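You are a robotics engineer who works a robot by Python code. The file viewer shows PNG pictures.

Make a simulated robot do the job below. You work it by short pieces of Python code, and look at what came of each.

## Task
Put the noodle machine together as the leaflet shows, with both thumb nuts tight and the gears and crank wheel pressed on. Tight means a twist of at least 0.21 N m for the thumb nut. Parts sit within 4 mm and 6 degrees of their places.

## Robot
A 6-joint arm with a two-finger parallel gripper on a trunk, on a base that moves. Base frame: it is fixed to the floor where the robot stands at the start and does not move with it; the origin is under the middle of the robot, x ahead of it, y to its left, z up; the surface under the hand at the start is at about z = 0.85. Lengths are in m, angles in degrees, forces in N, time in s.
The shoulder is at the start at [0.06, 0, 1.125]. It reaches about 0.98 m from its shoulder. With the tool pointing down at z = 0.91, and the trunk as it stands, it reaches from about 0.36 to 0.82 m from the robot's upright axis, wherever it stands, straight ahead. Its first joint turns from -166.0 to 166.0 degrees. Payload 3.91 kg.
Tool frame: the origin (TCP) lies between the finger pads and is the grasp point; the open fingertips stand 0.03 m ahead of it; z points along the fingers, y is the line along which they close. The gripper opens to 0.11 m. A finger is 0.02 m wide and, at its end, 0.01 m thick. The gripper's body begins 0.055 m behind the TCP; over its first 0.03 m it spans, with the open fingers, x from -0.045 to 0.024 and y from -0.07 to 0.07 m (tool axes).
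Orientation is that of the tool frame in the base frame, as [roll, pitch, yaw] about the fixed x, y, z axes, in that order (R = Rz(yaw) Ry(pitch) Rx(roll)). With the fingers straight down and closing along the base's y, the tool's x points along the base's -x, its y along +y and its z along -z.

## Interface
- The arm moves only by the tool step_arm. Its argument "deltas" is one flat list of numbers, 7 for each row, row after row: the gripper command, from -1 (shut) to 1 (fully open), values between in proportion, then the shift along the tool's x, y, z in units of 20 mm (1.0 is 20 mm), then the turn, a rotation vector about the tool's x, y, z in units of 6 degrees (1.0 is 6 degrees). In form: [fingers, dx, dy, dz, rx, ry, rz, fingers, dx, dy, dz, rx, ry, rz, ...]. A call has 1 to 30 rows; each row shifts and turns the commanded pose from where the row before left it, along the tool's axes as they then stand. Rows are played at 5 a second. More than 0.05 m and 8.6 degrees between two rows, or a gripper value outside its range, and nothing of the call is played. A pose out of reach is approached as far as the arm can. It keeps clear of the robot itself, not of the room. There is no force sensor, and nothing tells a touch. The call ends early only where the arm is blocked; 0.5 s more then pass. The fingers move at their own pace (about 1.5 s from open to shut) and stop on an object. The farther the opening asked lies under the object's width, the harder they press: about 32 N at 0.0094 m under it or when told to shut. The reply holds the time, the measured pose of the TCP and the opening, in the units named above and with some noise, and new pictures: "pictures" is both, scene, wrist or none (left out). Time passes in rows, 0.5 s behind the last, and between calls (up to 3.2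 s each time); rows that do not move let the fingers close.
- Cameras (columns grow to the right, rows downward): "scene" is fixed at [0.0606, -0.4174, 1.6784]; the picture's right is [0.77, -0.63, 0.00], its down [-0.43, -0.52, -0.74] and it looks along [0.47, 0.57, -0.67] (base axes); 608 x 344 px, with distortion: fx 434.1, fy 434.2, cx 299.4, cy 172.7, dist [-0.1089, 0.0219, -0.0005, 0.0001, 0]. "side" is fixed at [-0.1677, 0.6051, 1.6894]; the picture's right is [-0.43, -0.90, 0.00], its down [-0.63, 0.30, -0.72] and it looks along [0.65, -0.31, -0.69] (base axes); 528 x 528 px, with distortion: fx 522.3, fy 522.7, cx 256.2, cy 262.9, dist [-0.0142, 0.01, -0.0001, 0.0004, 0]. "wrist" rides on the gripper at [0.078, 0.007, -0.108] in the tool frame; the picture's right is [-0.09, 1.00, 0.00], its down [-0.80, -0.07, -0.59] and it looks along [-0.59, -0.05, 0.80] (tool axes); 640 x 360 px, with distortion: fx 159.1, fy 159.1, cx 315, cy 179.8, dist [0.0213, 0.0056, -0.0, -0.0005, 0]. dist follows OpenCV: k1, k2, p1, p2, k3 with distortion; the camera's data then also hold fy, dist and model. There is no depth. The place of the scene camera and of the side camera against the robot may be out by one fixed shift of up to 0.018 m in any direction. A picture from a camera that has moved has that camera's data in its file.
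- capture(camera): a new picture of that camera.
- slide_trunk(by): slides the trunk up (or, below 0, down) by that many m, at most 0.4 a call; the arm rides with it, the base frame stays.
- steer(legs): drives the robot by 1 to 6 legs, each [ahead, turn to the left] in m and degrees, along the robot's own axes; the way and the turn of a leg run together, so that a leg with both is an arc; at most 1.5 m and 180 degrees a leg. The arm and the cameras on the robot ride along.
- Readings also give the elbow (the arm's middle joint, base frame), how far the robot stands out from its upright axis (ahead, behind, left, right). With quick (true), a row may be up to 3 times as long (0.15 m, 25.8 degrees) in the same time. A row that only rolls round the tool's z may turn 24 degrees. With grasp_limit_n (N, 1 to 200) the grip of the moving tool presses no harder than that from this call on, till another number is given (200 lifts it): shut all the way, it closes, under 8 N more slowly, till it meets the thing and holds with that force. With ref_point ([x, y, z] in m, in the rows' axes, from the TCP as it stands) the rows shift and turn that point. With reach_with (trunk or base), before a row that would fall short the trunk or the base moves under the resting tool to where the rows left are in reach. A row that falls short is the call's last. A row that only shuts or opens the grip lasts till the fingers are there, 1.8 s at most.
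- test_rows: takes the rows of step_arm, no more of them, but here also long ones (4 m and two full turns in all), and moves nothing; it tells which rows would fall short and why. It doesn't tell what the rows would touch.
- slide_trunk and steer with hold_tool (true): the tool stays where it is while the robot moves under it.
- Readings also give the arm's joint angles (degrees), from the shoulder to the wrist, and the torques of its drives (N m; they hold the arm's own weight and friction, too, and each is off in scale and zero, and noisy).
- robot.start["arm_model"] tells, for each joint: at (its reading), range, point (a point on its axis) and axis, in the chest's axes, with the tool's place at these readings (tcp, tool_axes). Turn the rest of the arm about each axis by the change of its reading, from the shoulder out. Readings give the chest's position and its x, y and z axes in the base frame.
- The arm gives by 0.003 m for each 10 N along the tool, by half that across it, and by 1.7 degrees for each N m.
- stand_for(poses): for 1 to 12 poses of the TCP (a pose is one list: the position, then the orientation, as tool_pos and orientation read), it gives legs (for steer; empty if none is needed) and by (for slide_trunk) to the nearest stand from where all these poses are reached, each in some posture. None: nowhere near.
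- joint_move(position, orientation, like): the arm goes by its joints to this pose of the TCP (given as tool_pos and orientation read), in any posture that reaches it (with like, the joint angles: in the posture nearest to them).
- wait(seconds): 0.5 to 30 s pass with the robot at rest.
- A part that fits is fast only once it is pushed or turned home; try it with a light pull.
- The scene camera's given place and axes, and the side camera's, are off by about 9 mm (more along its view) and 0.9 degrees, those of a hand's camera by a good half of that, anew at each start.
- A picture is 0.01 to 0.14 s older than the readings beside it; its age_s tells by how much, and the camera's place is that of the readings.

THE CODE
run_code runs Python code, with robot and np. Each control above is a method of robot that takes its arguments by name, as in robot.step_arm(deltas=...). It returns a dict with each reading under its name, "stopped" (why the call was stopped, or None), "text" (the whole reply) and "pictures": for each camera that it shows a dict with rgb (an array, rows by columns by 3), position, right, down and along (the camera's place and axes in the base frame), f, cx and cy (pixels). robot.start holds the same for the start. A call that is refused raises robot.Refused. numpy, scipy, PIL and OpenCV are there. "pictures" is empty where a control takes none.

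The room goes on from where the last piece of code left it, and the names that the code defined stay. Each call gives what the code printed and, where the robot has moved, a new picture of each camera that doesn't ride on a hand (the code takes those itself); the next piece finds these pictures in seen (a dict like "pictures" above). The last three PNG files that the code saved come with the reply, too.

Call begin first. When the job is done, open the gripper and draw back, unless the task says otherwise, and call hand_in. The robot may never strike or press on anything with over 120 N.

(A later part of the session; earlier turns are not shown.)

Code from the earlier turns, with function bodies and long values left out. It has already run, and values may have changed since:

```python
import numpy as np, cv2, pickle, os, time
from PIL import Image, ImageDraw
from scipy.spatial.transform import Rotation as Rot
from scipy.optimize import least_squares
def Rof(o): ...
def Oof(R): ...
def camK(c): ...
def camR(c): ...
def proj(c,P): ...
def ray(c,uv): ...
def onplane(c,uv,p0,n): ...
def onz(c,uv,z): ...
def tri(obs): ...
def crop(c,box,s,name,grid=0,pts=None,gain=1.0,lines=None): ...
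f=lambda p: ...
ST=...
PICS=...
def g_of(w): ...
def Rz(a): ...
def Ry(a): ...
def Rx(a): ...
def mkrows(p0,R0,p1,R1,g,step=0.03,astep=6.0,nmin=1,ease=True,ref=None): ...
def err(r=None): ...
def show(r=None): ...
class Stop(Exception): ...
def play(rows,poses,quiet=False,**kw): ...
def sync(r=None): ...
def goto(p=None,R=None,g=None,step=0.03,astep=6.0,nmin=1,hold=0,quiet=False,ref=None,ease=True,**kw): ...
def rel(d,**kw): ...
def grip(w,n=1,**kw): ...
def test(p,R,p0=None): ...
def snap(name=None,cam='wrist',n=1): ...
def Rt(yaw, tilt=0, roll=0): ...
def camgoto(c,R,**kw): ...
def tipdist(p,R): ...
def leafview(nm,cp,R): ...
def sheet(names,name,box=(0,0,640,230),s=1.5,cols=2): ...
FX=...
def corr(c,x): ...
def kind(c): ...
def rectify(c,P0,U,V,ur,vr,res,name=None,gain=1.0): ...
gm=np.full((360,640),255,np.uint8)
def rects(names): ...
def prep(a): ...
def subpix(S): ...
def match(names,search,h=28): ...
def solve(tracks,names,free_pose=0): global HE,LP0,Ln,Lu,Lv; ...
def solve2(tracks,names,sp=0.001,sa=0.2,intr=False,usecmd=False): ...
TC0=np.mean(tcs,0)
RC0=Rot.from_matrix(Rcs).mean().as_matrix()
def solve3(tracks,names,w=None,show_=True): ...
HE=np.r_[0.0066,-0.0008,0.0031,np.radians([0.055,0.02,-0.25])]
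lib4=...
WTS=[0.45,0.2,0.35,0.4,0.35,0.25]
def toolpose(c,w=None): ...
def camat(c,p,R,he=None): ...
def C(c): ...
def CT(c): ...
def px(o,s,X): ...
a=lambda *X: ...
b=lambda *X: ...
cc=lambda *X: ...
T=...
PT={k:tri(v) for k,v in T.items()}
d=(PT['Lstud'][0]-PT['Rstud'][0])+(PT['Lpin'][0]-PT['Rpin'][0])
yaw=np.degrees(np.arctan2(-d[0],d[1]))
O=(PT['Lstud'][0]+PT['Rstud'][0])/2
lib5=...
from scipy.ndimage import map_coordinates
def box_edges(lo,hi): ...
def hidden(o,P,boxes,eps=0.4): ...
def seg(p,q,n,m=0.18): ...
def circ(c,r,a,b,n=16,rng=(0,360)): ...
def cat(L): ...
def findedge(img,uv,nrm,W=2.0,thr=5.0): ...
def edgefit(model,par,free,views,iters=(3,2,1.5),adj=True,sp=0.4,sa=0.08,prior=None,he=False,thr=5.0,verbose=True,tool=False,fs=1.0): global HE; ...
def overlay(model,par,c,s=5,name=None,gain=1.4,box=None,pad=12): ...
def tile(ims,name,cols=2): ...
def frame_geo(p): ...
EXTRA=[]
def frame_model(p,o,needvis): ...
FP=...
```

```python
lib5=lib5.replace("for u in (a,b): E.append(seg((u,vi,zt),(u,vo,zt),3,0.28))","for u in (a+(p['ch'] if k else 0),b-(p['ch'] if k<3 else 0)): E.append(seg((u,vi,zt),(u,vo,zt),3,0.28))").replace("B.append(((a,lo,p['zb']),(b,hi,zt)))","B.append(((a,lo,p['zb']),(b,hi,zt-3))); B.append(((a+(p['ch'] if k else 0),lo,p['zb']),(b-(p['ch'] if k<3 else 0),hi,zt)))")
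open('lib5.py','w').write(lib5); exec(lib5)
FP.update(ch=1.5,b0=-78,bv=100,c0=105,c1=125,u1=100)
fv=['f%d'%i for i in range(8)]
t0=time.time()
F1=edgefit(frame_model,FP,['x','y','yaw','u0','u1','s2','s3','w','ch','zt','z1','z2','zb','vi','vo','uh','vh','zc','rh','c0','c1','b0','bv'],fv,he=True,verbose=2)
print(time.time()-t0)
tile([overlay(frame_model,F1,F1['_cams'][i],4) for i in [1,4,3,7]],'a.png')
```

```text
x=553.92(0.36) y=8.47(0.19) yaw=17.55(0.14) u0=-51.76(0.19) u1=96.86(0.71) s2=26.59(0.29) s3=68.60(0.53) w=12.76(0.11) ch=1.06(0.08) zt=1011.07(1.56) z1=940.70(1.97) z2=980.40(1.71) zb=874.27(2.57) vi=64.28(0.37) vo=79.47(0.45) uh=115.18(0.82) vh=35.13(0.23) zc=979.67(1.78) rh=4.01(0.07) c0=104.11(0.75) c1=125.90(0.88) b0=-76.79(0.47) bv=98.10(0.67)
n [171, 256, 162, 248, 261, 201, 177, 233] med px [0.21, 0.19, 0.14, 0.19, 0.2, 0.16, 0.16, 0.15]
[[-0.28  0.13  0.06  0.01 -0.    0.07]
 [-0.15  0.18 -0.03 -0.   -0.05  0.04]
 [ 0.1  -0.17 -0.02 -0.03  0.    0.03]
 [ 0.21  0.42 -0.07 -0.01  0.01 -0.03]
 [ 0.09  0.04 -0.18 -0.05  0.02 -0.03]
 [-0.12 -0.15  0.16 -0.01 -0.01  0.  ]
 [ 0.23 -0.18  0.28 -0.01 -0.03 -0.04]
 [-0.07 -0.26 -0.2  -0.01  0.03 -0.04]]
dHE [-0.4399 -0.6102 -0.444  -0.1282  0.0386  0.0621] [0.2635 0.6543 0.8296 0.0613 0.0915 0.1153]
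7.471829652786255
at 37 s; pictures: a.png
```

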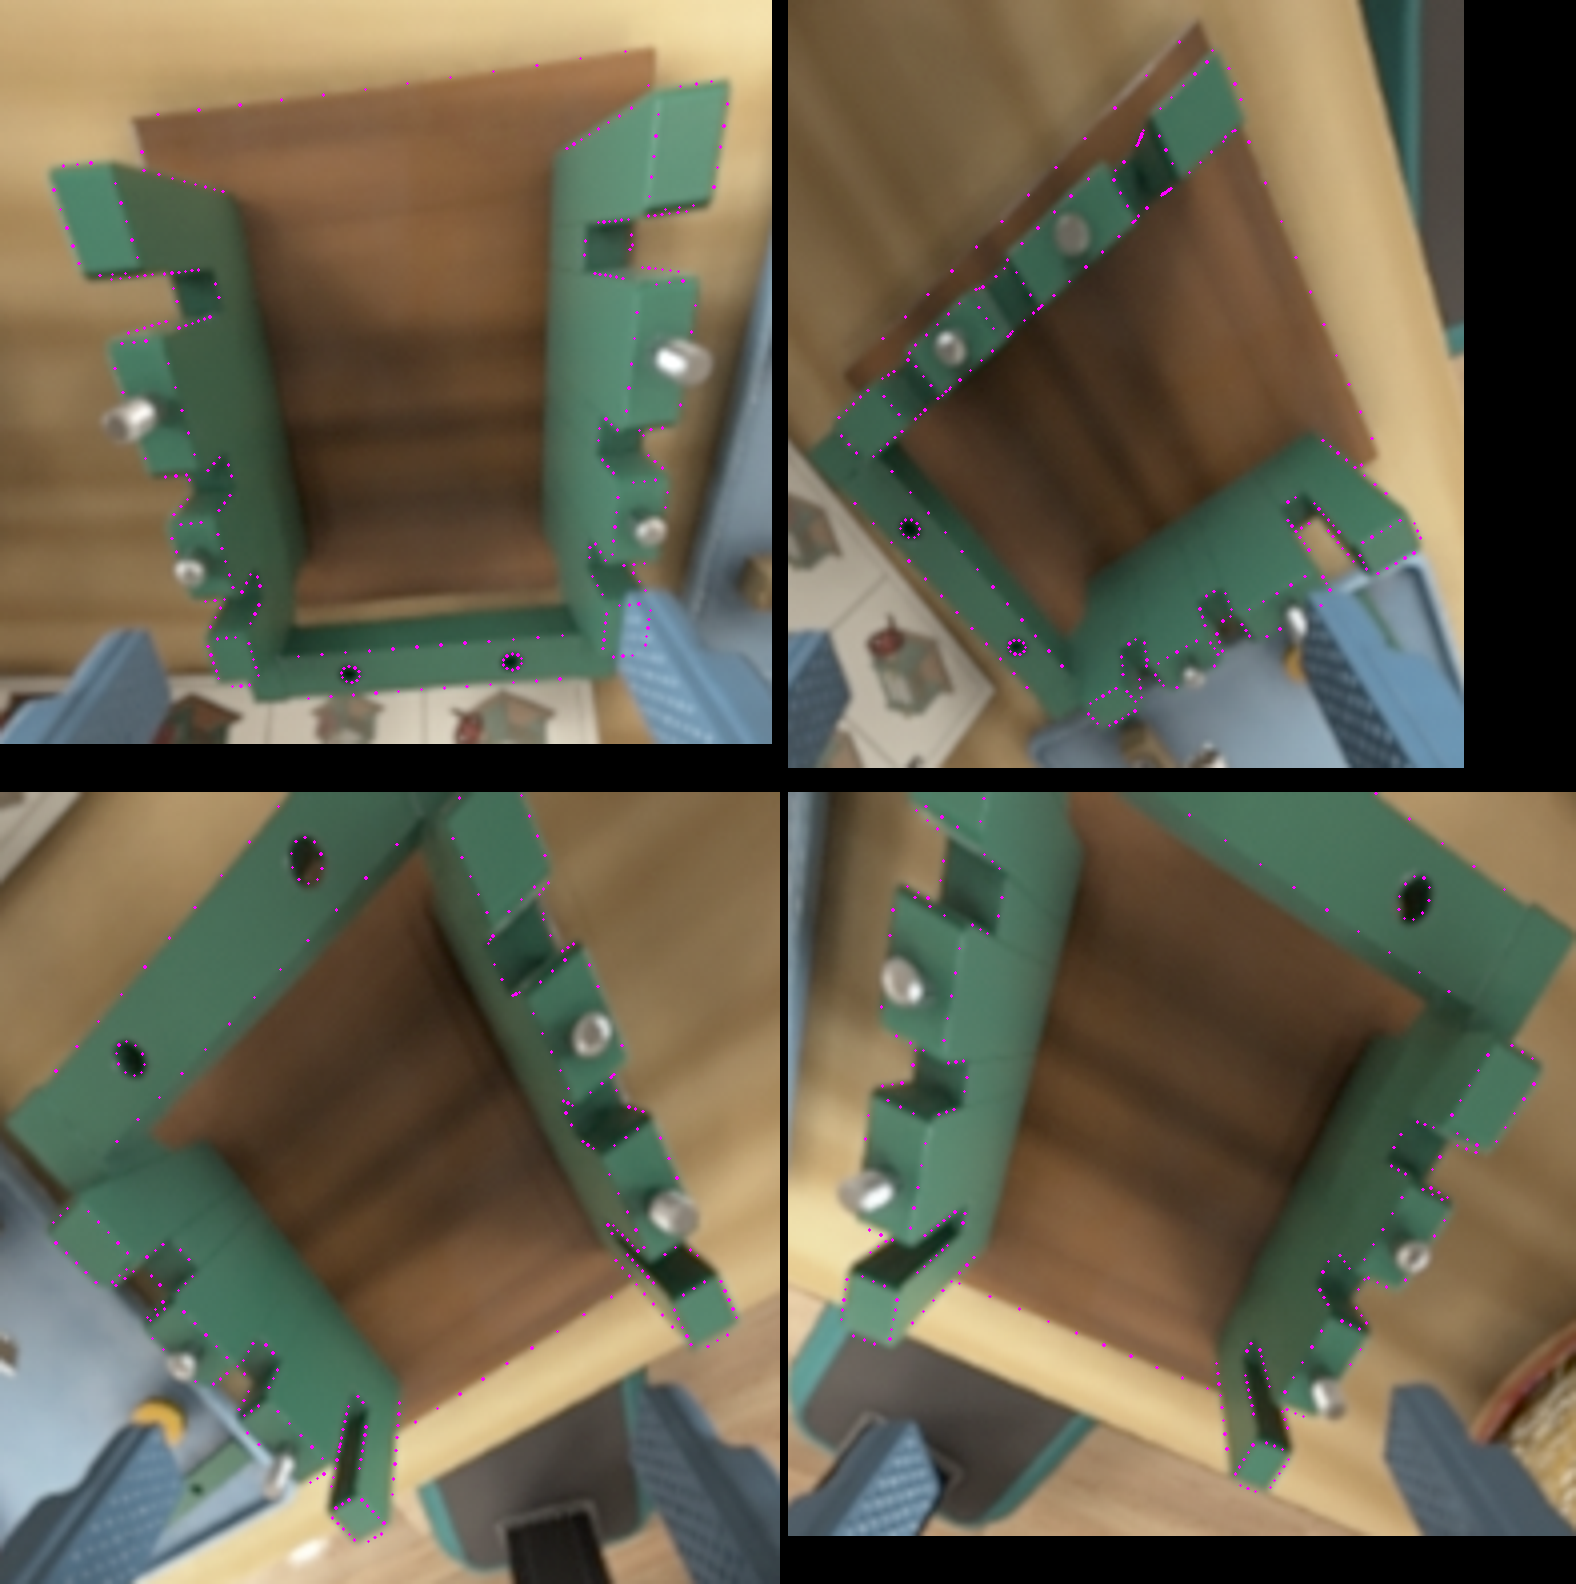

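```python
FP={k:v for k,v in F1.items() if not k.startswith('_')}
goto([0.50,0.0,1.20],Rt(-60),astep=8)
goto([0.43,0.03,1.22],Rt(0),astep=8)
r=robot.steer(legs=[[-0.16,0],[0,50],[0.22,0],[0,-36]])
print(r['text']); sync(r)
for k,v in r['pictures'].items(): print(k,v['position'],v['along'])
```

```text
t 39.2 pos [0.4999, 0.0021, 1.1997] err mm [-0.1  2.1 -0.3] deg [ 0.1 -0.3  0.1] w 0.1098 q [-0.2, 6.8, 0.0, 106.7, 0.0, 66.4, 60.1] tau [-0.08, -11.68, -0.04, -8.29, 0.07, 0.0, 0.07] 
t 41.4 pos [0.4291, 0.0307, 1.2188] err mm [-0.9  0.7 -1.2] deg [-0.   0.  -0.1] w 0.1098 q [-4.8, -3.5, 0.0, 115.3, 0.0, 68.2, 4.8] tau [0.64, -8.72, 0.06, -8.13, 0.04, -0.05, 0.03] 
t: 49.2
tool_pos: [0.3852, 0.3187, 1.2196]
orientation: [179.9, -0.1, -165.0]
width: 0.1098
joint angles: [-4.7, -3.4, 0.0, 115.2, 0.1, 68.3, 4.7]
joint torques: [0.34, -8.44, -0.03, -8.11, 0.07, -0.02, 0.06]
elbow: [0.0471, 0.1967, 1.5259]
trunk travel left (down, up): [-0.55, 0.06]
robot x, y, heading: [-0.0213, 0.1738, 15.2]
stands out: [0.475, 0.26, 0.263, 0.263]
chest position: [-0.0226, 0.1776, 1.1244]
chest axes: [[0.9661, 0.2582, -0.0002], [-0.2582, 0.9661, -0.0003], [0.0001, 0.0003, 1.0]]
scene [ 0.0606 -0.4174  1.6784] [ 0.4681  0.5706 -0.6747]
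at 49 s; pictures: scene, side
```

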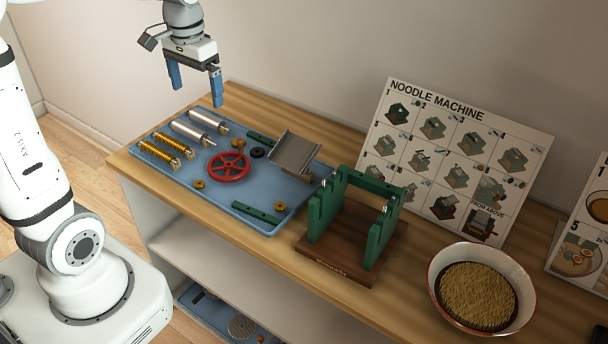

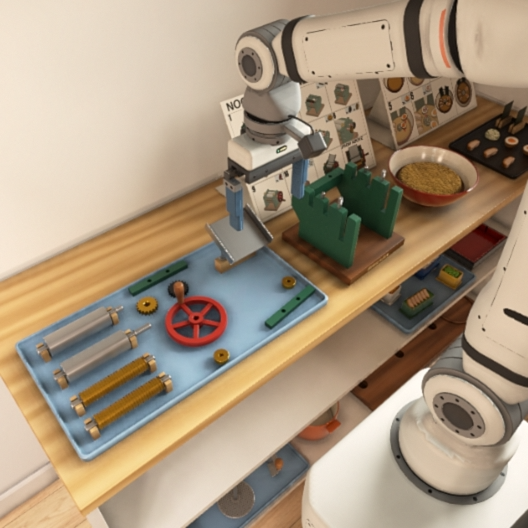

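```python
ST['R']=Rt(15.0)
views=[('t0',[0.42,0.34,1.02],Rt(14)),('t1',[0.56,0.40,1.02],Rt(14)),('t2',[0.56,0.58,0.98],Rt(14)),('t3',[0.44,0.56,0.97],Rt(14)),
('t4',[0.38,0.62,0.97],Rt(104)),('t5',[0.50,0.66,0.97],Rt(104)),('t6',[0.51,0.55,0.99],Rt(-76)),('t7',[0.40,0.52,0.97],Rt(-76))]
for nm,p,R in views:
    goto(p,R,astep=8,hold=2); c=snap(nm,n=3)
sheet([v[0] for v in views],'a.png')
```

```text
t 51.2 pos [0.4209, 0.3394, 1.0207] err mm [ 0.9 -0.6  0.7] deg [0.3 0.1 0. ] w 0.1098 q [-5.9, 17.4, 0.0, 125.0, 0.5, 37.6, 6.4] tau [0.59, -13.06, 0.04, -5.56, 0.06, -0.12, -0.02] 
t 53.2 pos [0.5606, 0.3986, 1.0194] err mm [ 0.6 -1.4 -0.6] deg [ 0.3  0.2 -0. ] w 0.1098 q [-6.5, 34.3, 0.0, 95.9, 0.4, 49.8, 7.2] tau [0.0, -20.83, 0.05, -6.69, 0.07, -0.14, 0.06] 
t 55.2 pos [0.5592, 0.579, 0.9795] err mm [-0.8 -1.  -0.5] deg [ 0.   0.2 -0. ] w 0.1098 q [-21.4, 48.7, 0.0, 75.6, 0.2, 55.9, 22.3] tau [0.51, -24.92, -0.25, -7.28, 0.13, -0.13, 0.01] 
t 57.0 pos [0.4392, 0.5586, 0.9688] err mm [-0.8 -1.4 -1.2] deg [ 0.2  0.1 -0. ] w 0.1098 q [-27.3, 36.6, 0.0, 101.2, 0.3, 42.2, 28.0] tau [0.46, -19.98, 0.18, -6.63, 0.17, 0.01, 0.01] 
t 60.2 pos [0.3793, 0.6199, 0.9701] err mm [-0.7 -0.1  0.1] deg [-0.   0.1  0.1] w 0.1098 q [-36.2, 36.9, 0.0, 100.5, 0.2, 42.7, -53.1] tau [0.18, -20.37, 0.17, -6.71, -0.01, 0.0, 0.1] 
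t 62.2 pos [0.4999, 0.6595, 0.9698] err mm [-0.1 -0.5 -0.2] deg [-0.   0.1  0.1] w 0.1098 q [-30.3, 50.2, 0.0, 74.0, 0.1, 55.9, -58.9] tau [0.14, -25.18, -0.04, -7.16, 0.06, -0.14, 0.06] 
t 65.4 pos [0.5046, 0.5943, 0.9826] err mm [-5.4 44.3 -7.4] deg [ -0.   -0.1 -70.8] w 0.1098 q [-25.7, 43.8, 0.0, 84.5, -0.1, 51.7, -172.6] tau [0.17, -23.46, 0.12, -7.19, 0.06, -0.03, 0.11] 
t 66.9 pos [0.4398, 0.6882, 0.9612] err mm [ 39.8 168.2  -8.8] deg [ -0.3  -0.2 -70.9] w 0.1098 q [-35.9, 48.4, 0.0, 79.2, -0.2, 52.6, -162.2] tau [0.72, -24.75, 0.05, -7.04, 0.15, -0.15, -0.04]
at 67 s; pictures: scene, side, a.png
```

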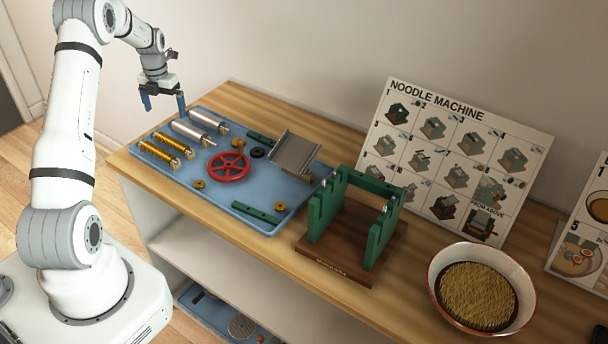

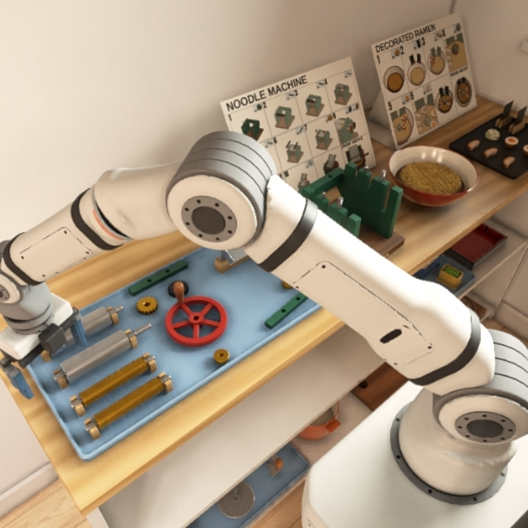

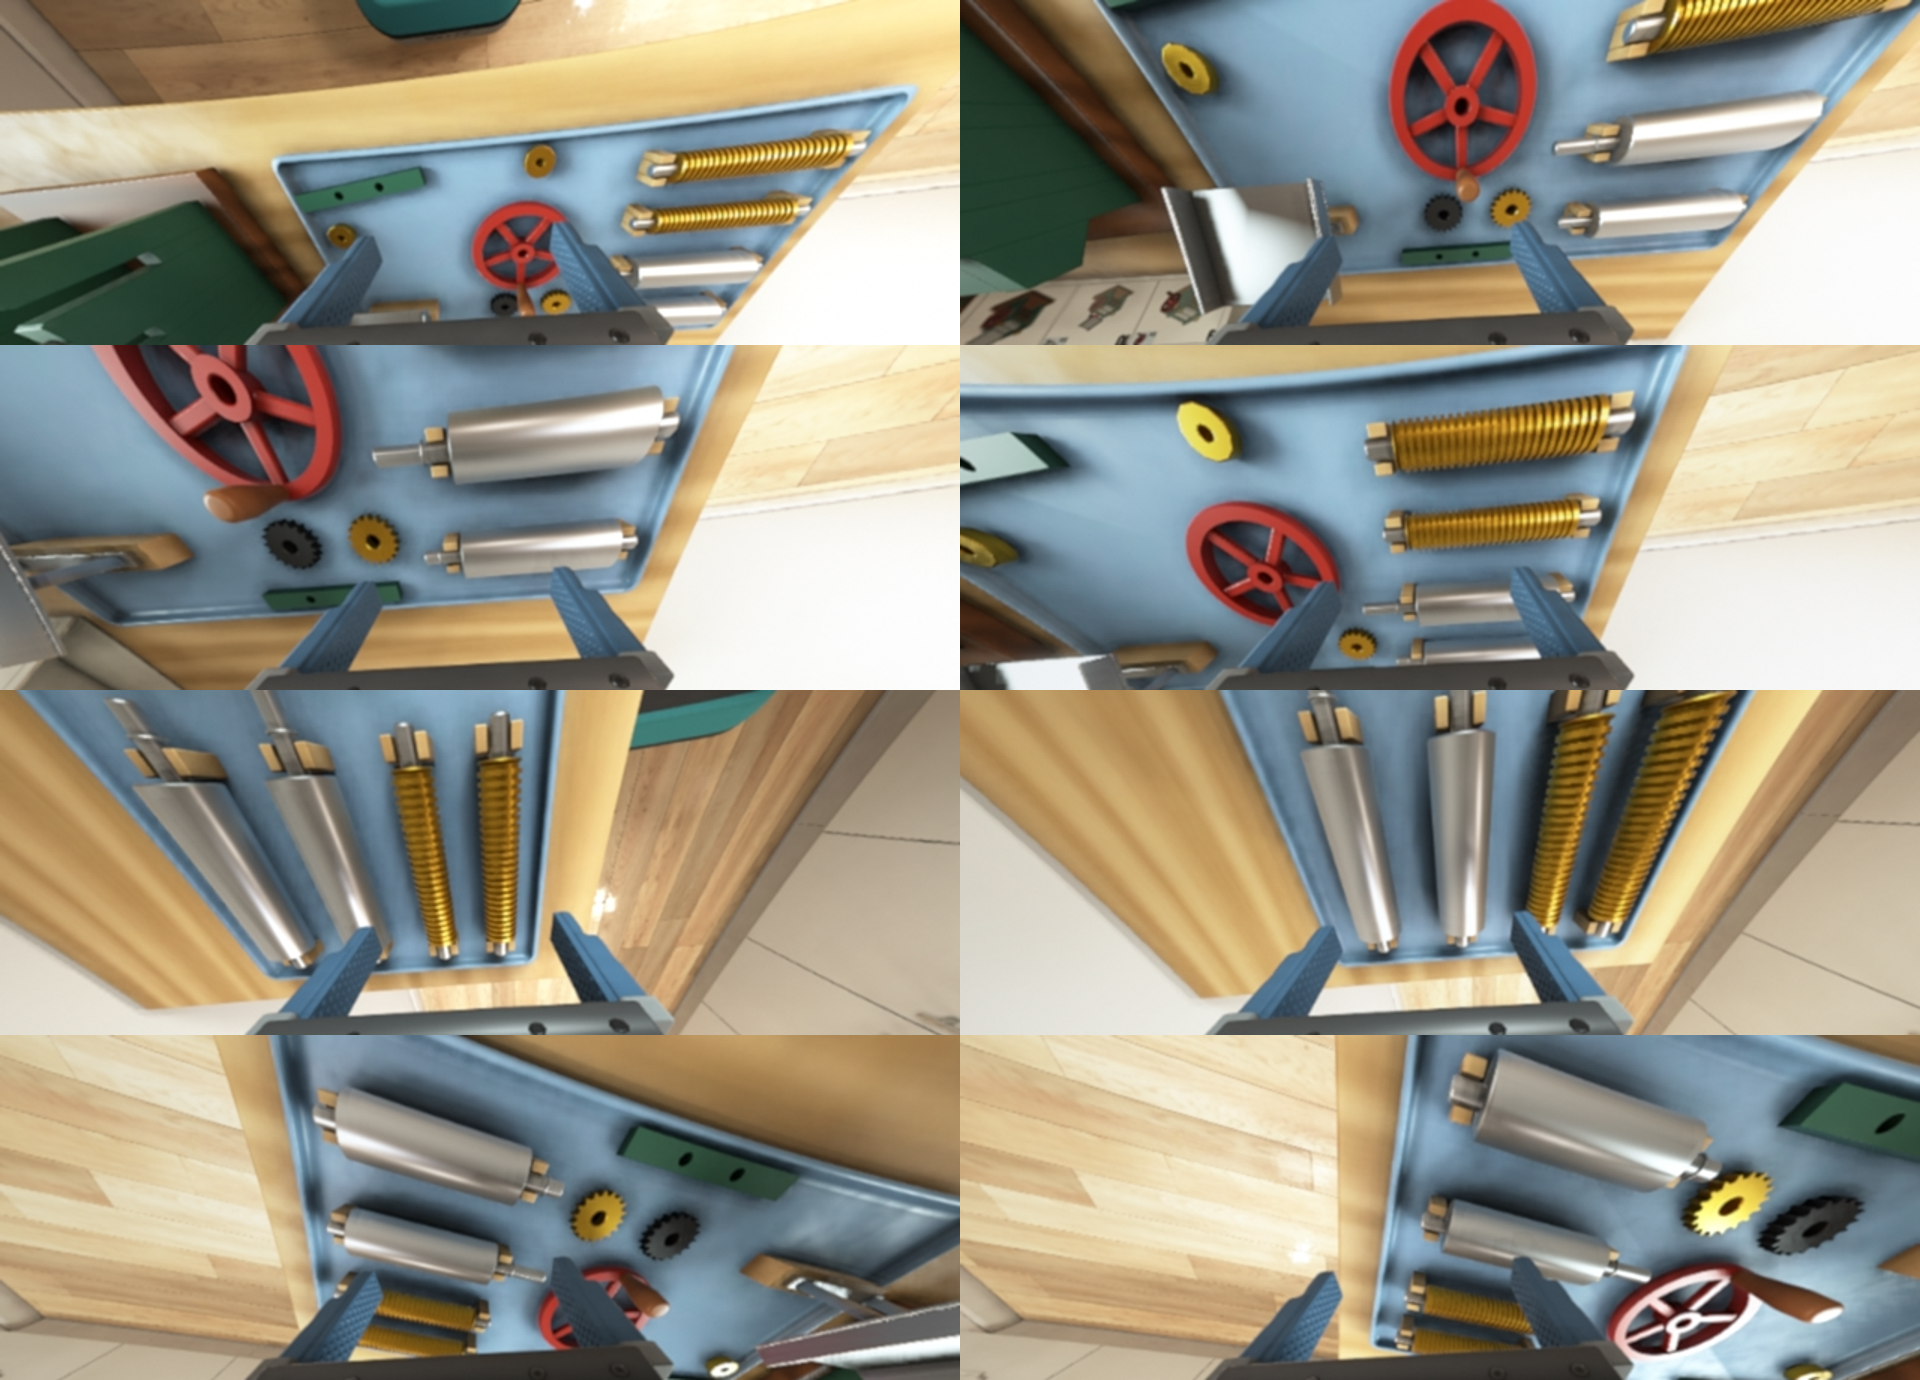

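```python
print(ST['last']['text'])
for n in ('t6','t7'): PICS[n]['wts']=[0.65,0.35,0,0.55,0.45,0]
lib2b=r'''
def play(rows,poses,quiet=False,tol=0.005,atol=2.5,**kw):
    for i in range(0,len(rows),30):
        dl=[float(x) for row in rows[i:i+30] for x in row]
        t=robot.test_rows(deltas=dl)['text']
        if 'every row is in reach' not in t: print(t); raise Stop('reach')
        r=robot.step_arm(deltas=dl,**kw)
        k=min(i+30,len(rows))-1
        ST['last']=r; ST['p'],ST['R']=poses[k]; ST['g']=rows[k][0]
        e,a=err(r); odd=not r['text'].startswith('t:')
        if r['stopped'] or odd or np.linalg.norm(e)>tol*1000 or np.linalg.norm(a)>atol:
            print(r['text'][:400]); show(r); ST['aim']=(ST['p'],ST['R']); sync(r); raise Stop(str(r['stopped']))
    if not quiet: show(r)
    return r
'''
open('lib2b.py','w').write(lib2b); exec(lib2b)
sync()
goto(ST['p']+[0,-0.05,0.04])
goto([0.45,0.58,1.0],Rt(104),astep=8)
goto([0.51,0.55,0.99],Rt(14),astep=8)
for nm,p,R in [('t8',[0.51,0.55,0.99],Rt(-76)),('t9',[0.40,0.52,0.97],Rt(-76))]:
    goto(p,R,astep=8,hold=2); c=snap(nm,n=3)
TO=np.array([0.45,0.42,0.0]); TU=Rz(14)@[1,0,0]; TV=Rz(14)@[0,1,0]
def topview(n,z,ur,vr,res=0.0003,O=None,yaw=14,grid=0.02,gain=1.2,mark=None):
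    O=TO if O is None else O; U=Rz(yaw)@[1,0,0]; V=Rz(yaw)@[0,1,0]
    c=C(n) if isinstance(n,str) or 'cmd_p' in n and 'done' not in n else n
    a=rectify(c,np.r_[O[:2],z],-V,-U,(-vr[1],-vr[0]),(-ur[1],-ur[0]),res,None,gain); im=Image.fromarray(a); d=ImageDraw.Draw(im)
    if grid:
        for u in np.arange(np.ceil(ur[0]/grid),ur[1]/grid)*grid:
            Y=(ur[1]-u)/res; d.text((2,Y-5),'%d'%round(u*1000),fill=(255,0,0))
            for v in np.arange(np.ceil(vr[0]/grid),vr[1]/grid)*grid:
                X=(vr[1]-v)/res; d.ellipse([X-1,Y-1,X+1,Y+1],fill=(255,0,255))
        for v in np.arange(np.ceil(vr[0]/grid),vr[1]/grid)*grid: d.text(((vr[1]-v)/res-8,2),'%d'%round(v*1000),fill=(255,0,0))
    return im
tile([topview(n,0.882,(-0.08,0.19),(0.05,0.28),0.0004) for n in ['t3','t2','t4','t5','t8','t9']],'a.png',3)
```

```text
t: 66.9
tool_pos: [0.4398, 0.6882, 0.9612]
orientation: [179.7, 0.2, 33.1]
width: 0.1098
joint angles: [-35.9, 48.4, 0.0, 79.2, -0.2, 52.6, -162.2]
joint torques: [0.72, -24.75, 0.05, -7.04, 0.15, -0.15, -0.04]
elbow: [0.2402, 0.4409, 1.3613]
joints allow a turn about the tool's z of: [330.0, -10.0]
trunk travel left (down, up): [-0.55, 0.06]
robot x, y, heading: [-0.0213, 0.1738, 15.2]
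stands out: [0.68, 0.26, 0.445, 0.263]
chest position: [-0.0226, 0.1774, 1.1244]
chest axes: [[0.9661, 0.2581, -0.0002], [-0.2581, 0.9661, -0.0001], [0.0002, 0.0001, 1.0]]
t 68.1 pos [0.4403, 0.6377, 1.0017] err mm [ 0.5 -0.5  0.5] deg [ 0.1 -0.  -0. ] w 0.1098 q [-32.8, 40.3, 0.0, 87.8, -0.1, 51.9, -165.3] tau [-0.06, -21.72, 0.13, -7.64, -0.04, -0.02, 0.08] 
t 71.5 pos [0.451, 0.5784, 1.0004] err mm [ 1.  -1.6  0.4] deg [ 0.3 -0.  -0. ] w 0.1098 q [-28.0, 36.2, 0.0, 95.9, 0.1, 47.6, -61.0] tau [-0.03, -21.37, -0.05, -7.2, 0.12, -0.04, 0.06] 
t 74.4 pos [0.5112, 0.5507, 0.9905] err mm [1.2 0.7 0.5] deg [-0.1 -0.   0. ] w 0.1098 q [-22.1, 40.4, 0.0, 89.7, -0.1, 49.9, 23.1] tau [-0.23, -21.92, 0.18, -7.1, 0.05, -0.03, 0.06] 
t 77.6 pos [0.5112, 0.5503, 0.9908] err mm [1.2 0.3 0.8] deg [-0.   0.1  0.1] w 0.1098 q [-22.0, 40.3, 0.0, 89.8, 0.0, 49.9, 112.9] tau [-0.24, -21.8, 0.01, -7.19, 0.07, -0.06, 0.04] 
t 79.3 pos [0.4013, 0.5201, 0.9704] err mm [1.3 0.1 0.4] deg [-0.   0.1  0.1] w 0.1098 q [-26.9, 31.0, 0.0, 112.0, 0.0, 37.0, 117.7] tau [-0.3, -18.19, 0.06, -6.29, 0.17, -0.02, 0.06]
at 79 s; pictures: scene, side, a.png
```

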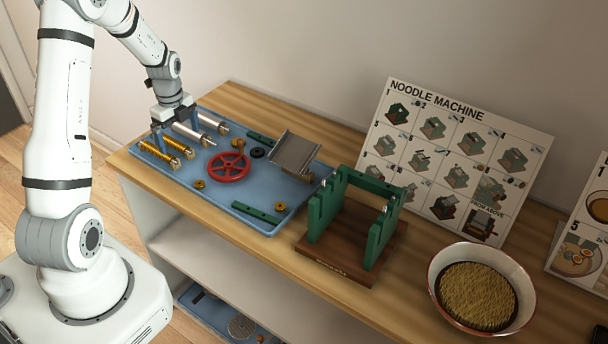

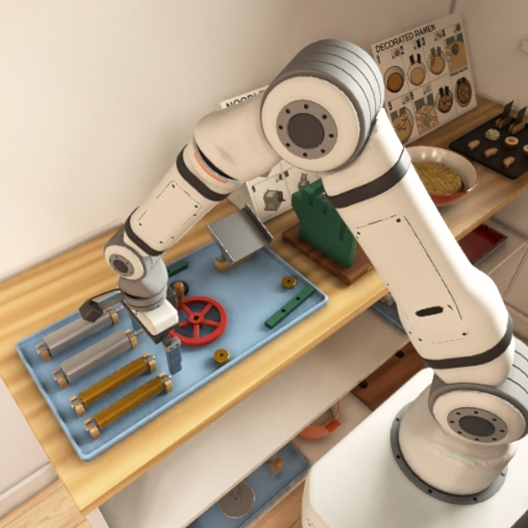

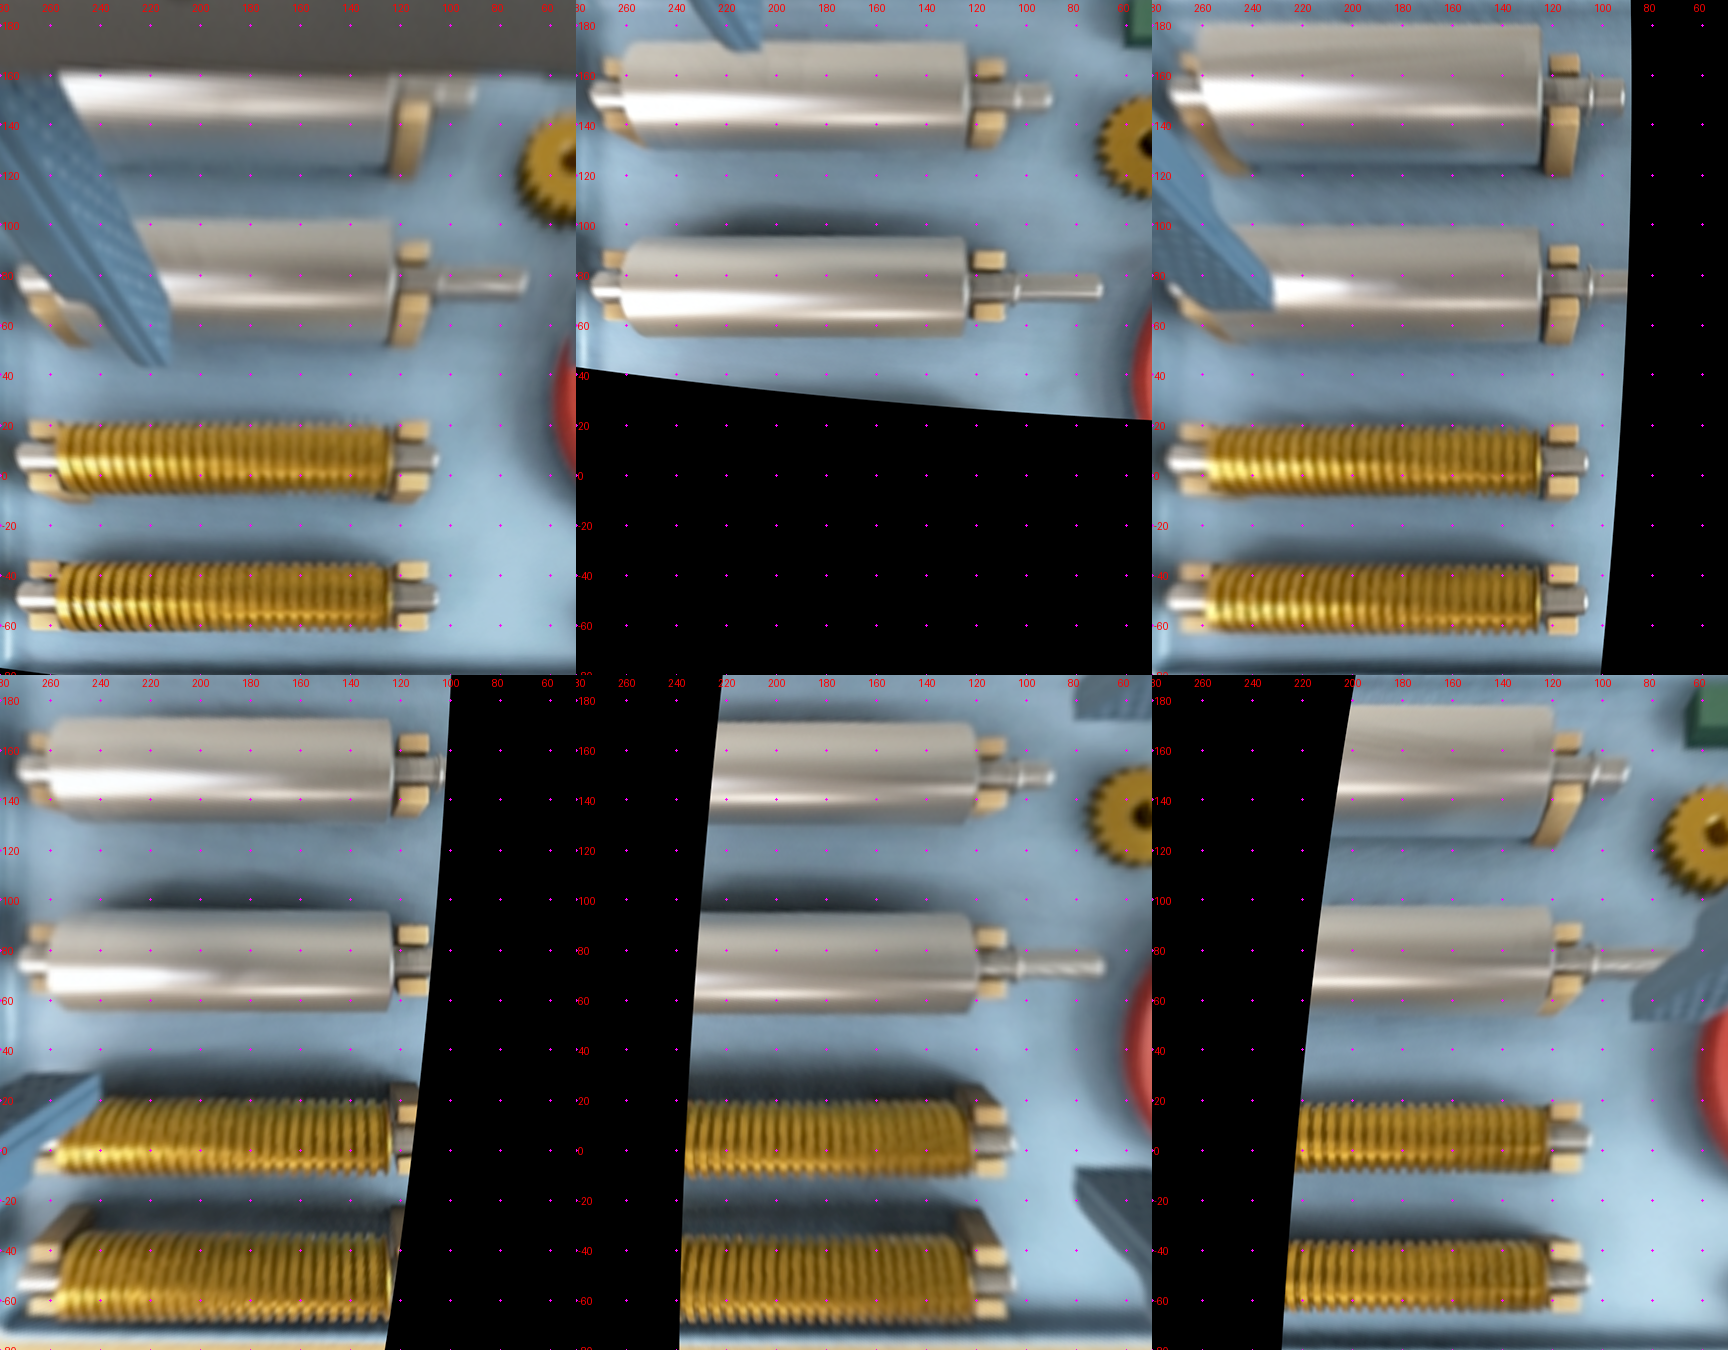

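```python
lib6=r'''
def cyl_sil(o,r,y0,y1,n):
    # cylinder about local y; o camera in local frame
    d=np.hypot(o[0],o[2]); a=np.arctan2(o[2],o[0]); b=np.arccos(min(0.999,r/d))
    return [seg((r*np.cos(a+s*b),y0,r*np.sin(a+s*b)),(r*np.cos(a+s*b),y1,r*np.sin(a+s*b)),n,0.1) for s in (1,-1)]
def roller_local(p,o):
    E=cyl_sil(o,p['R'],-p['L'],p['L'],14); a=np.degrees(np.arctan2(o[2],o[0]))
    for s in (1,-1): E.append(circ((0,s*p['L'],0),p['R'],(1,0,0),(0,0,1),10,(a-60,a+73)))
    E+=cyl_sil(o,p['rs'],p['Ls']-6,p['Ls'],2)+cyl_sil(o,p['rs'],-p['Ls'],-p['Ls']+6,2)
    if p.get('Le'):
        E+=cyl_sil(o,p['re'],-p['Le'],-p['Ls']-2,6); E.append(seg((-2,-p['Le'],0),(2,-p['Le'],0),2))
    return cat(E)
def roller_model(p,o,needvis):
    R=Rz(p['yaw'])@Rx(p.get('pit',0)); t=np.array([p['x'],p['y'],p['z']]); ol=R.T@(o*1000-t)
    P,T=roller_local(p,ol)
    return (P@R.T+t)/1000,T@R.T,np.ones(len(P),bool)
roller_model.viewdep=True
'''
open('lib6.py','w').write(lib6); exec(lib6)
tv=['t2','t3','t4','t5','t6','t7','t8','t9']
RO={}
for nm,u,Rr,Le in [('c1',-49.5,13.5,0),('c2',5.5,13.5,0),('r1',75,20,119),('r2',151,20,100)]:
    P=(TO+TU*u/1000+TV*0.189)*1000
    p=dict(x=P[0],y=P[1],z=882,yaw=14,R=Rr,L=64,rs=5.5,Ls=84,re=4,Le=Le)
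    RO[nm]=edgefit(roller_model,p,['x','y','z','yaw','R','L','rs']+(['re','Le'] if Le else []),tv,iters=(2.5,1.5))
    q=RO[nm]; print(nm,Rz(-14)@(np.array([q['x'],q['y'],0])-TO*1000))
tile([overlay(roller_model,RO[k],RO[k]['_cams'][i],5) for k,i in [('r1',0),('c1',1),('r2',4),('r1',5)]],'a.png')
```

```text
x=356.74(0.27) y=590.66(0.24) z=884.05(0.48) yaw=13.89(0.10) R=13.64(0.06) L=61.97(0.20) rs=4.73(0.20)
n [0, 49, 50, 39, 16, 19, 28, 30] med px [None, 0.31, 0.42, 0.4, 0.61, 0.25, 0.37, 0.3]
c1 [-49.2015 188.1563   0.    ]
x=409.17(0.20) y=605.65(0.23) z=882.02(0.44) yaw=13.79(0.11) R=13.16(0.07) L=63.80(0.21) rs=4.72(0.23)
n [0, 44, 45, 31, 31, 26, 30, 28] med px [None, 0.33, 0.2, 0.37, 0.19, 0.33, 0.2, 0.46]
c2 [  5.2897 190.0095   0.    ]
x=477.73(0.17) y=620.47(0.18) z=882.63(0.41) yaw=13.86(0.07) R=19.93(0.06) L=62.22(0.14) rs=4.90(0.15) re=3.49(0.20) Le=118.13(0.39)
n [61, 41, 36, 49, 49, 52, 45, 30] med px [0.1, 0.25, 0.18, 0.16, 0.19, 0.16, 0.16, 0.18]
r1 [ 75.4095 187.8072   0.    ]
x=550.57(0.22) y=638.44(0.19) z=882.57(0.43) yaw=14.27(0.06) R=19.96(0.06) L=62.19(0.14) rs=6.06(0.14) re=4.46(0.12) Le=97.99(0.41)
n [59, 21, 54, 51, 66, 60, 50, 34] med px [0.22, 0.33, 0.2, 0.26, 0.21, 0.37, 0.29, 0.15]
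r2 [150.4277 187.6197   0.    ]
at 79 s; pictures: none, as the robot has not moved
```

View /workdir/runs/start0/a.png

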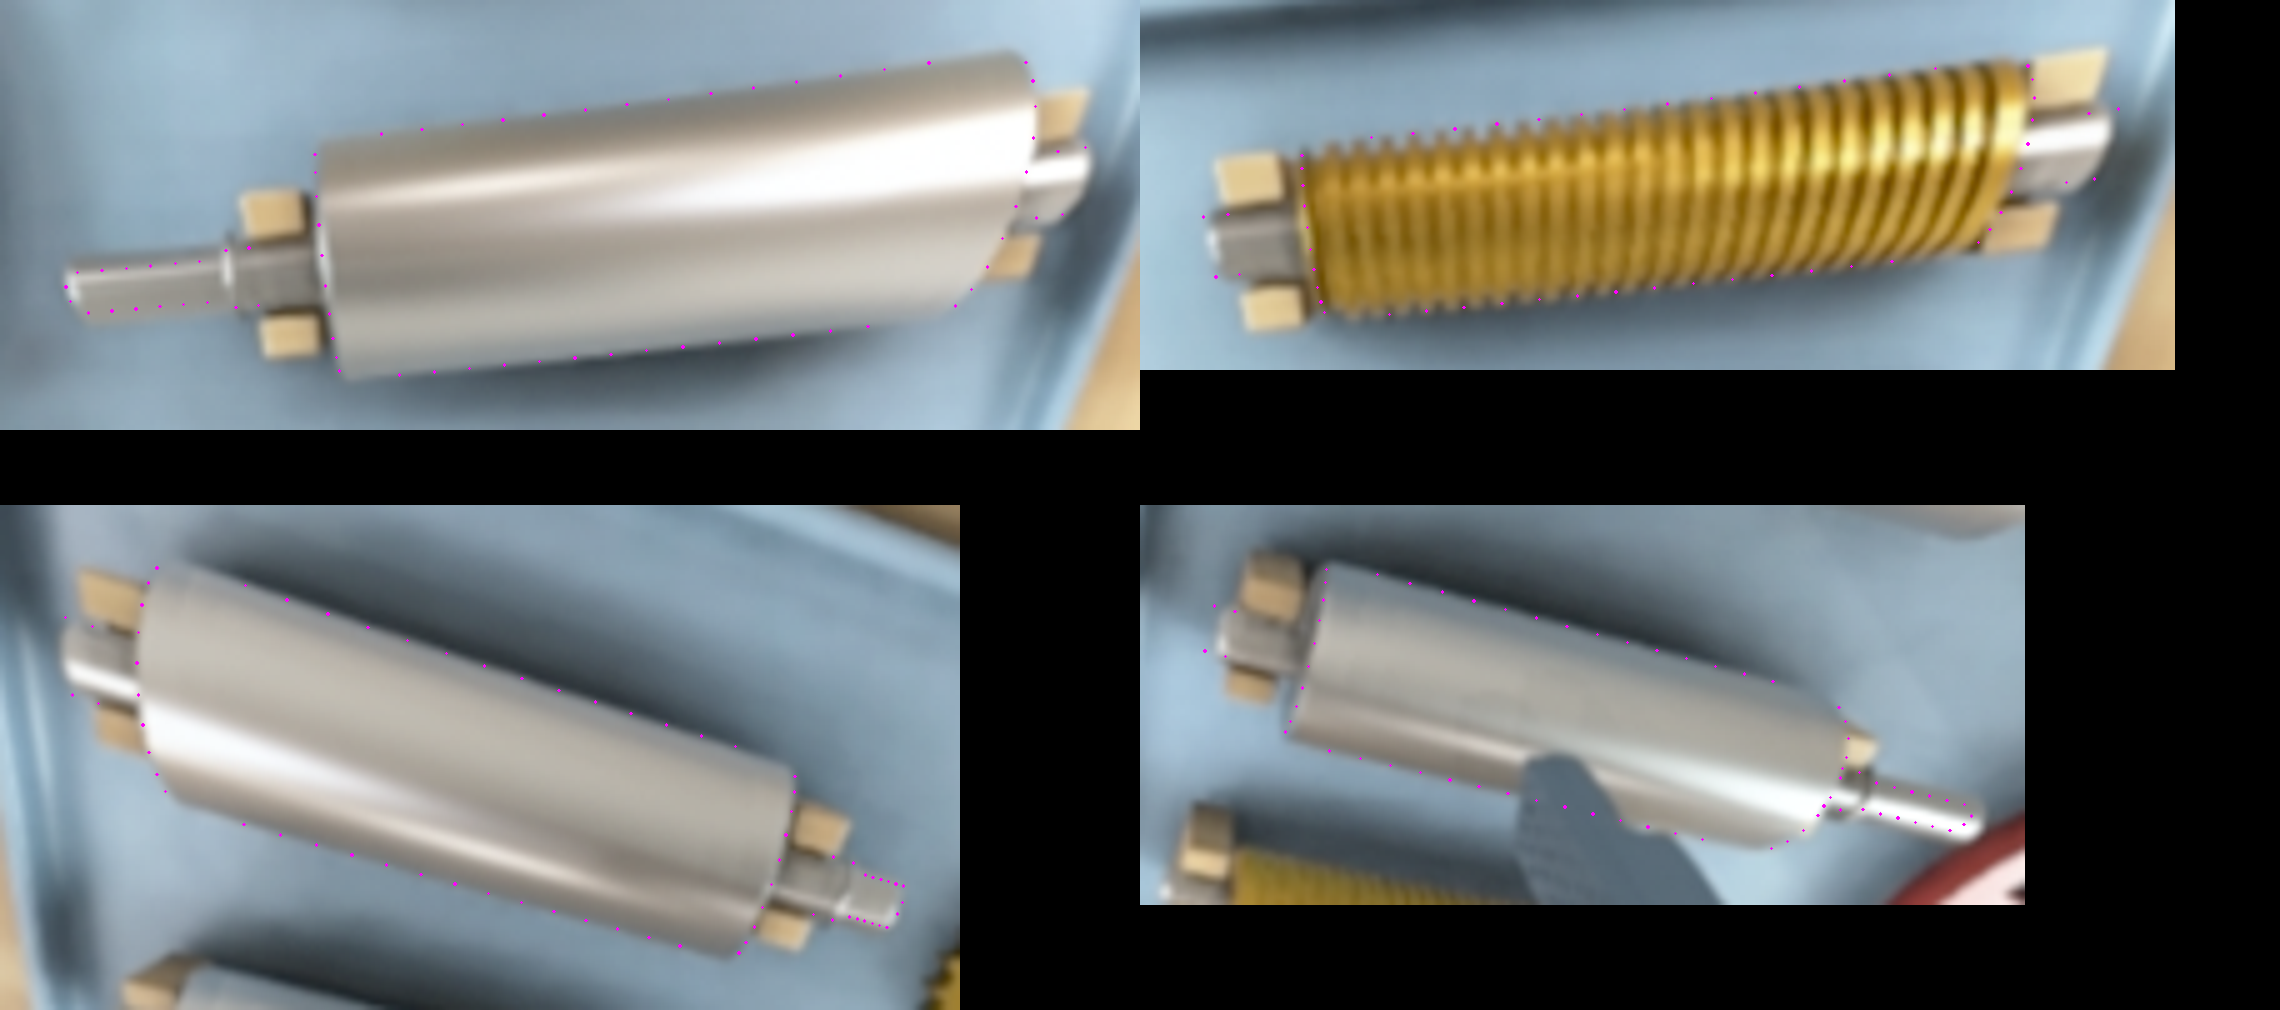

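```python
goto([0.44,0.59,0.97],Rt(14),astep=8)
P=TO+TU*0.058+TV*0.188
goto([P[0],P[1],0.945],Rt(14),hold=2); snap('t10',n=4)
ims=[topview('t10',0.888,(-0.07,0.03),(0.09,0.285),0.00012,grid=0.01)]
tile(ims,'a.png',1)
goto([0.50,0.50,1.11],Rt(17))
views=[('g0',[0.60,0.02,1.10],Rt(17.5,0)),('g1',[0.62,0.03,1.11],Rt(17.5,35)),('g2',[0.60,0.02,1.13],Rt(17.5,55)),('g3',[0.57,0.06,1.10],Rt(107.5,0)),
       ('g4',[0.56,0.07,1.11],Rt(107.5,25)),('g5',[0.60,-0.04,1.10],Rt(-72.5,0)),('g6',[0.60,-0.04,1.11],Rt(-72.5,30))]
goto([0.56,0.15,1.12],Rt(17.5))
for nm,p,R in views:
    if nm=='g5': goto([0.58,0.02,1.12],Rt(17.5),astep=8)
    goto(p,R,astep=8,hold=2); c=snap(nm,n=3)
sheet([v[0] for v in views],'b.png')
```

```text
t 82.4 pos [0.4415, 0.5885, 0.9706] err mm [ 1.5 -1.5  0.6] deg [0.2 0.  0.6] w 0.1098 q [-29.4, 38.9, 0.0, 96.5, 0.2, 44.6, 29.7] tau [0.1, -21.16, -0.15, -6.24, 0.12, -0.13, 0.08] 
t 83.5 pos [0.4619, 0.6157, 0.945] err mm [ 1.1 -0.7  0. ] deg [0.1 0.  0.3] w 0.1098 q [-29.8, 44.9, 0.0, 89.4, 0.2, 45.7, 30.3] tau [0.31, -23.34, 0.1, -6.36, 0.1, -0.14, 0.01] 
t 85.6 pos [0.5026, 0.501, 1.1103] err mm [2.6 1.  0.3] deg [ 0.2 -0.1  0. ] w 0.1098 q [-18.5, 27.2, 0.0, 92.0, 0.2, 60.6, 16.3] tau [-0.23, -18.57, 0.08, -7.99, -0.02, 0.02, 0.08] 
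t 88.6 pos [0.561, 0.1495, 1.1189] err mm [ 1.  -0.5 -1.1] deg [ 0.3 -0.1  0. ] w 0.1098 q [19.7, 22.7, 0.0, 97.7, 0.5, 59.5, -22.5] tau [0.03, -17.11, -0.27, -8.07, -0.05, -0.12, 0.09] 
t 90.4 pos [0.6032, 0.0201, 1.0988] err mm [ 3.2  0.1 -1.2] deg [ 0.3 -0.1  0. ] w 0.1098 q [31.9, 32.7, 0.0, 84.7, 0.4, 62.6, -34.6] tau [0.22, -21.44, 0.1, -7.57, -0.01, -0.14, 0.06] 
t 92.2 pos [0.6221, 0.0305, 1.1092] err mm [ 2.1  0.5 -0.8] deg [ 0.3 -0.   0.4] w 0.1098 q [37.6, 24.3, 0.0, 103.6, 44.9, 32.2, -75.0] tau [0.67, -17.55, 0.27, -8.07, 0.4, -0.16, -0.01] 
t 93.5 pos [0.6029, 0.02, 1.1299] err mm [ 2.9  0.  -0.1] deg [ 0.3 -0.1  0.4] w 0.1098 q [43.9, 21.0, 0.0, 114.7, 90.3, 36.9, -121.5] tau [0.06, -16.32, 0.03, -7.63, 0.43, 0.42, 0.09] 
t 96.9 pos [0.5715, 0.0592, 1.099] err mm [ 1.5 -0.8 -1. ] deg [ 0.2 -0.4  0.4] w 0.1098 q [28.9, 27.1, 0.0, 94.1, 0.3, 58.6, -122.0] tau [-0.02, -18.58, 0.09, -7.36, 0.11, -0.11, 0.08] 
t 98.3 pos [0.5617, 0.0708, 1.1097] err mm [ 1.7  0.8 -0.3] deg [ 0.1 -0.3  0.4] w 0.1098 q [35.2, 32.5, 0.0, 86.5, 20.1, 77.6, -135.5] tau [0.51, -20.82, 0.13, -7.32, 0.36, 0.19, 0.11] 
t 101.4 pos [0.5828, 0.0199, 1.1193] err mm [ 2.8 -0.1 -0.7] deg [ 0.2 -0.3  0. ] w 0.1098 q [32.5, 28.8, 0.0, 87.9, 0.4, 63.2, -35.3] tau [-0.06, -19.31, 0.06, -7.83, 0.1, 0.0, 0.06] 
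t: 104.5
tool_pos: [0.6044, -0.0389, 1.0969]
orientation: [180.0, -0.1, 107.6]
width: 0.1098
joint angles: [37.2, 35.5, 0.0, 80.0, 0.2, 64.5, 50.1]
joint torques: [0.27, -22.22, -0.05, -7.6, 0.07, -0.16, 0.01]
elbow: [0.2779, 0.0911, 1.4302]
joints allow a turn about the tool's z of: [120.0, -220.0]
trunk travel left (down, up): [-0.55, 0.06]
robot x, y, heading: [-0.0213, 0.1738, 15.2]
stands out
t 104.5 pos [0.6044, -0.0389, 1.0969] err mm [ 4.4  1.1 -3.1] deg [0.1 0.  0.1] w 0.1098 q [37.2, 35.5, 0.0, 80.0, 0.2, 64.5, 50.1] tau [0.27, -22.22, -0.05, -7.6, 0.07, -0.16, 0.01] 
Traceback (most recent call last):
  File "code21", line 13, in <module>
    goto(p,R,astep=8,hold=2); c=snap(nm,n=3)
    ~~~~^^^^^^^^^^^^^^^^^^^^
Stop: None
at 105 s; pictures: scene, side, a.png
```

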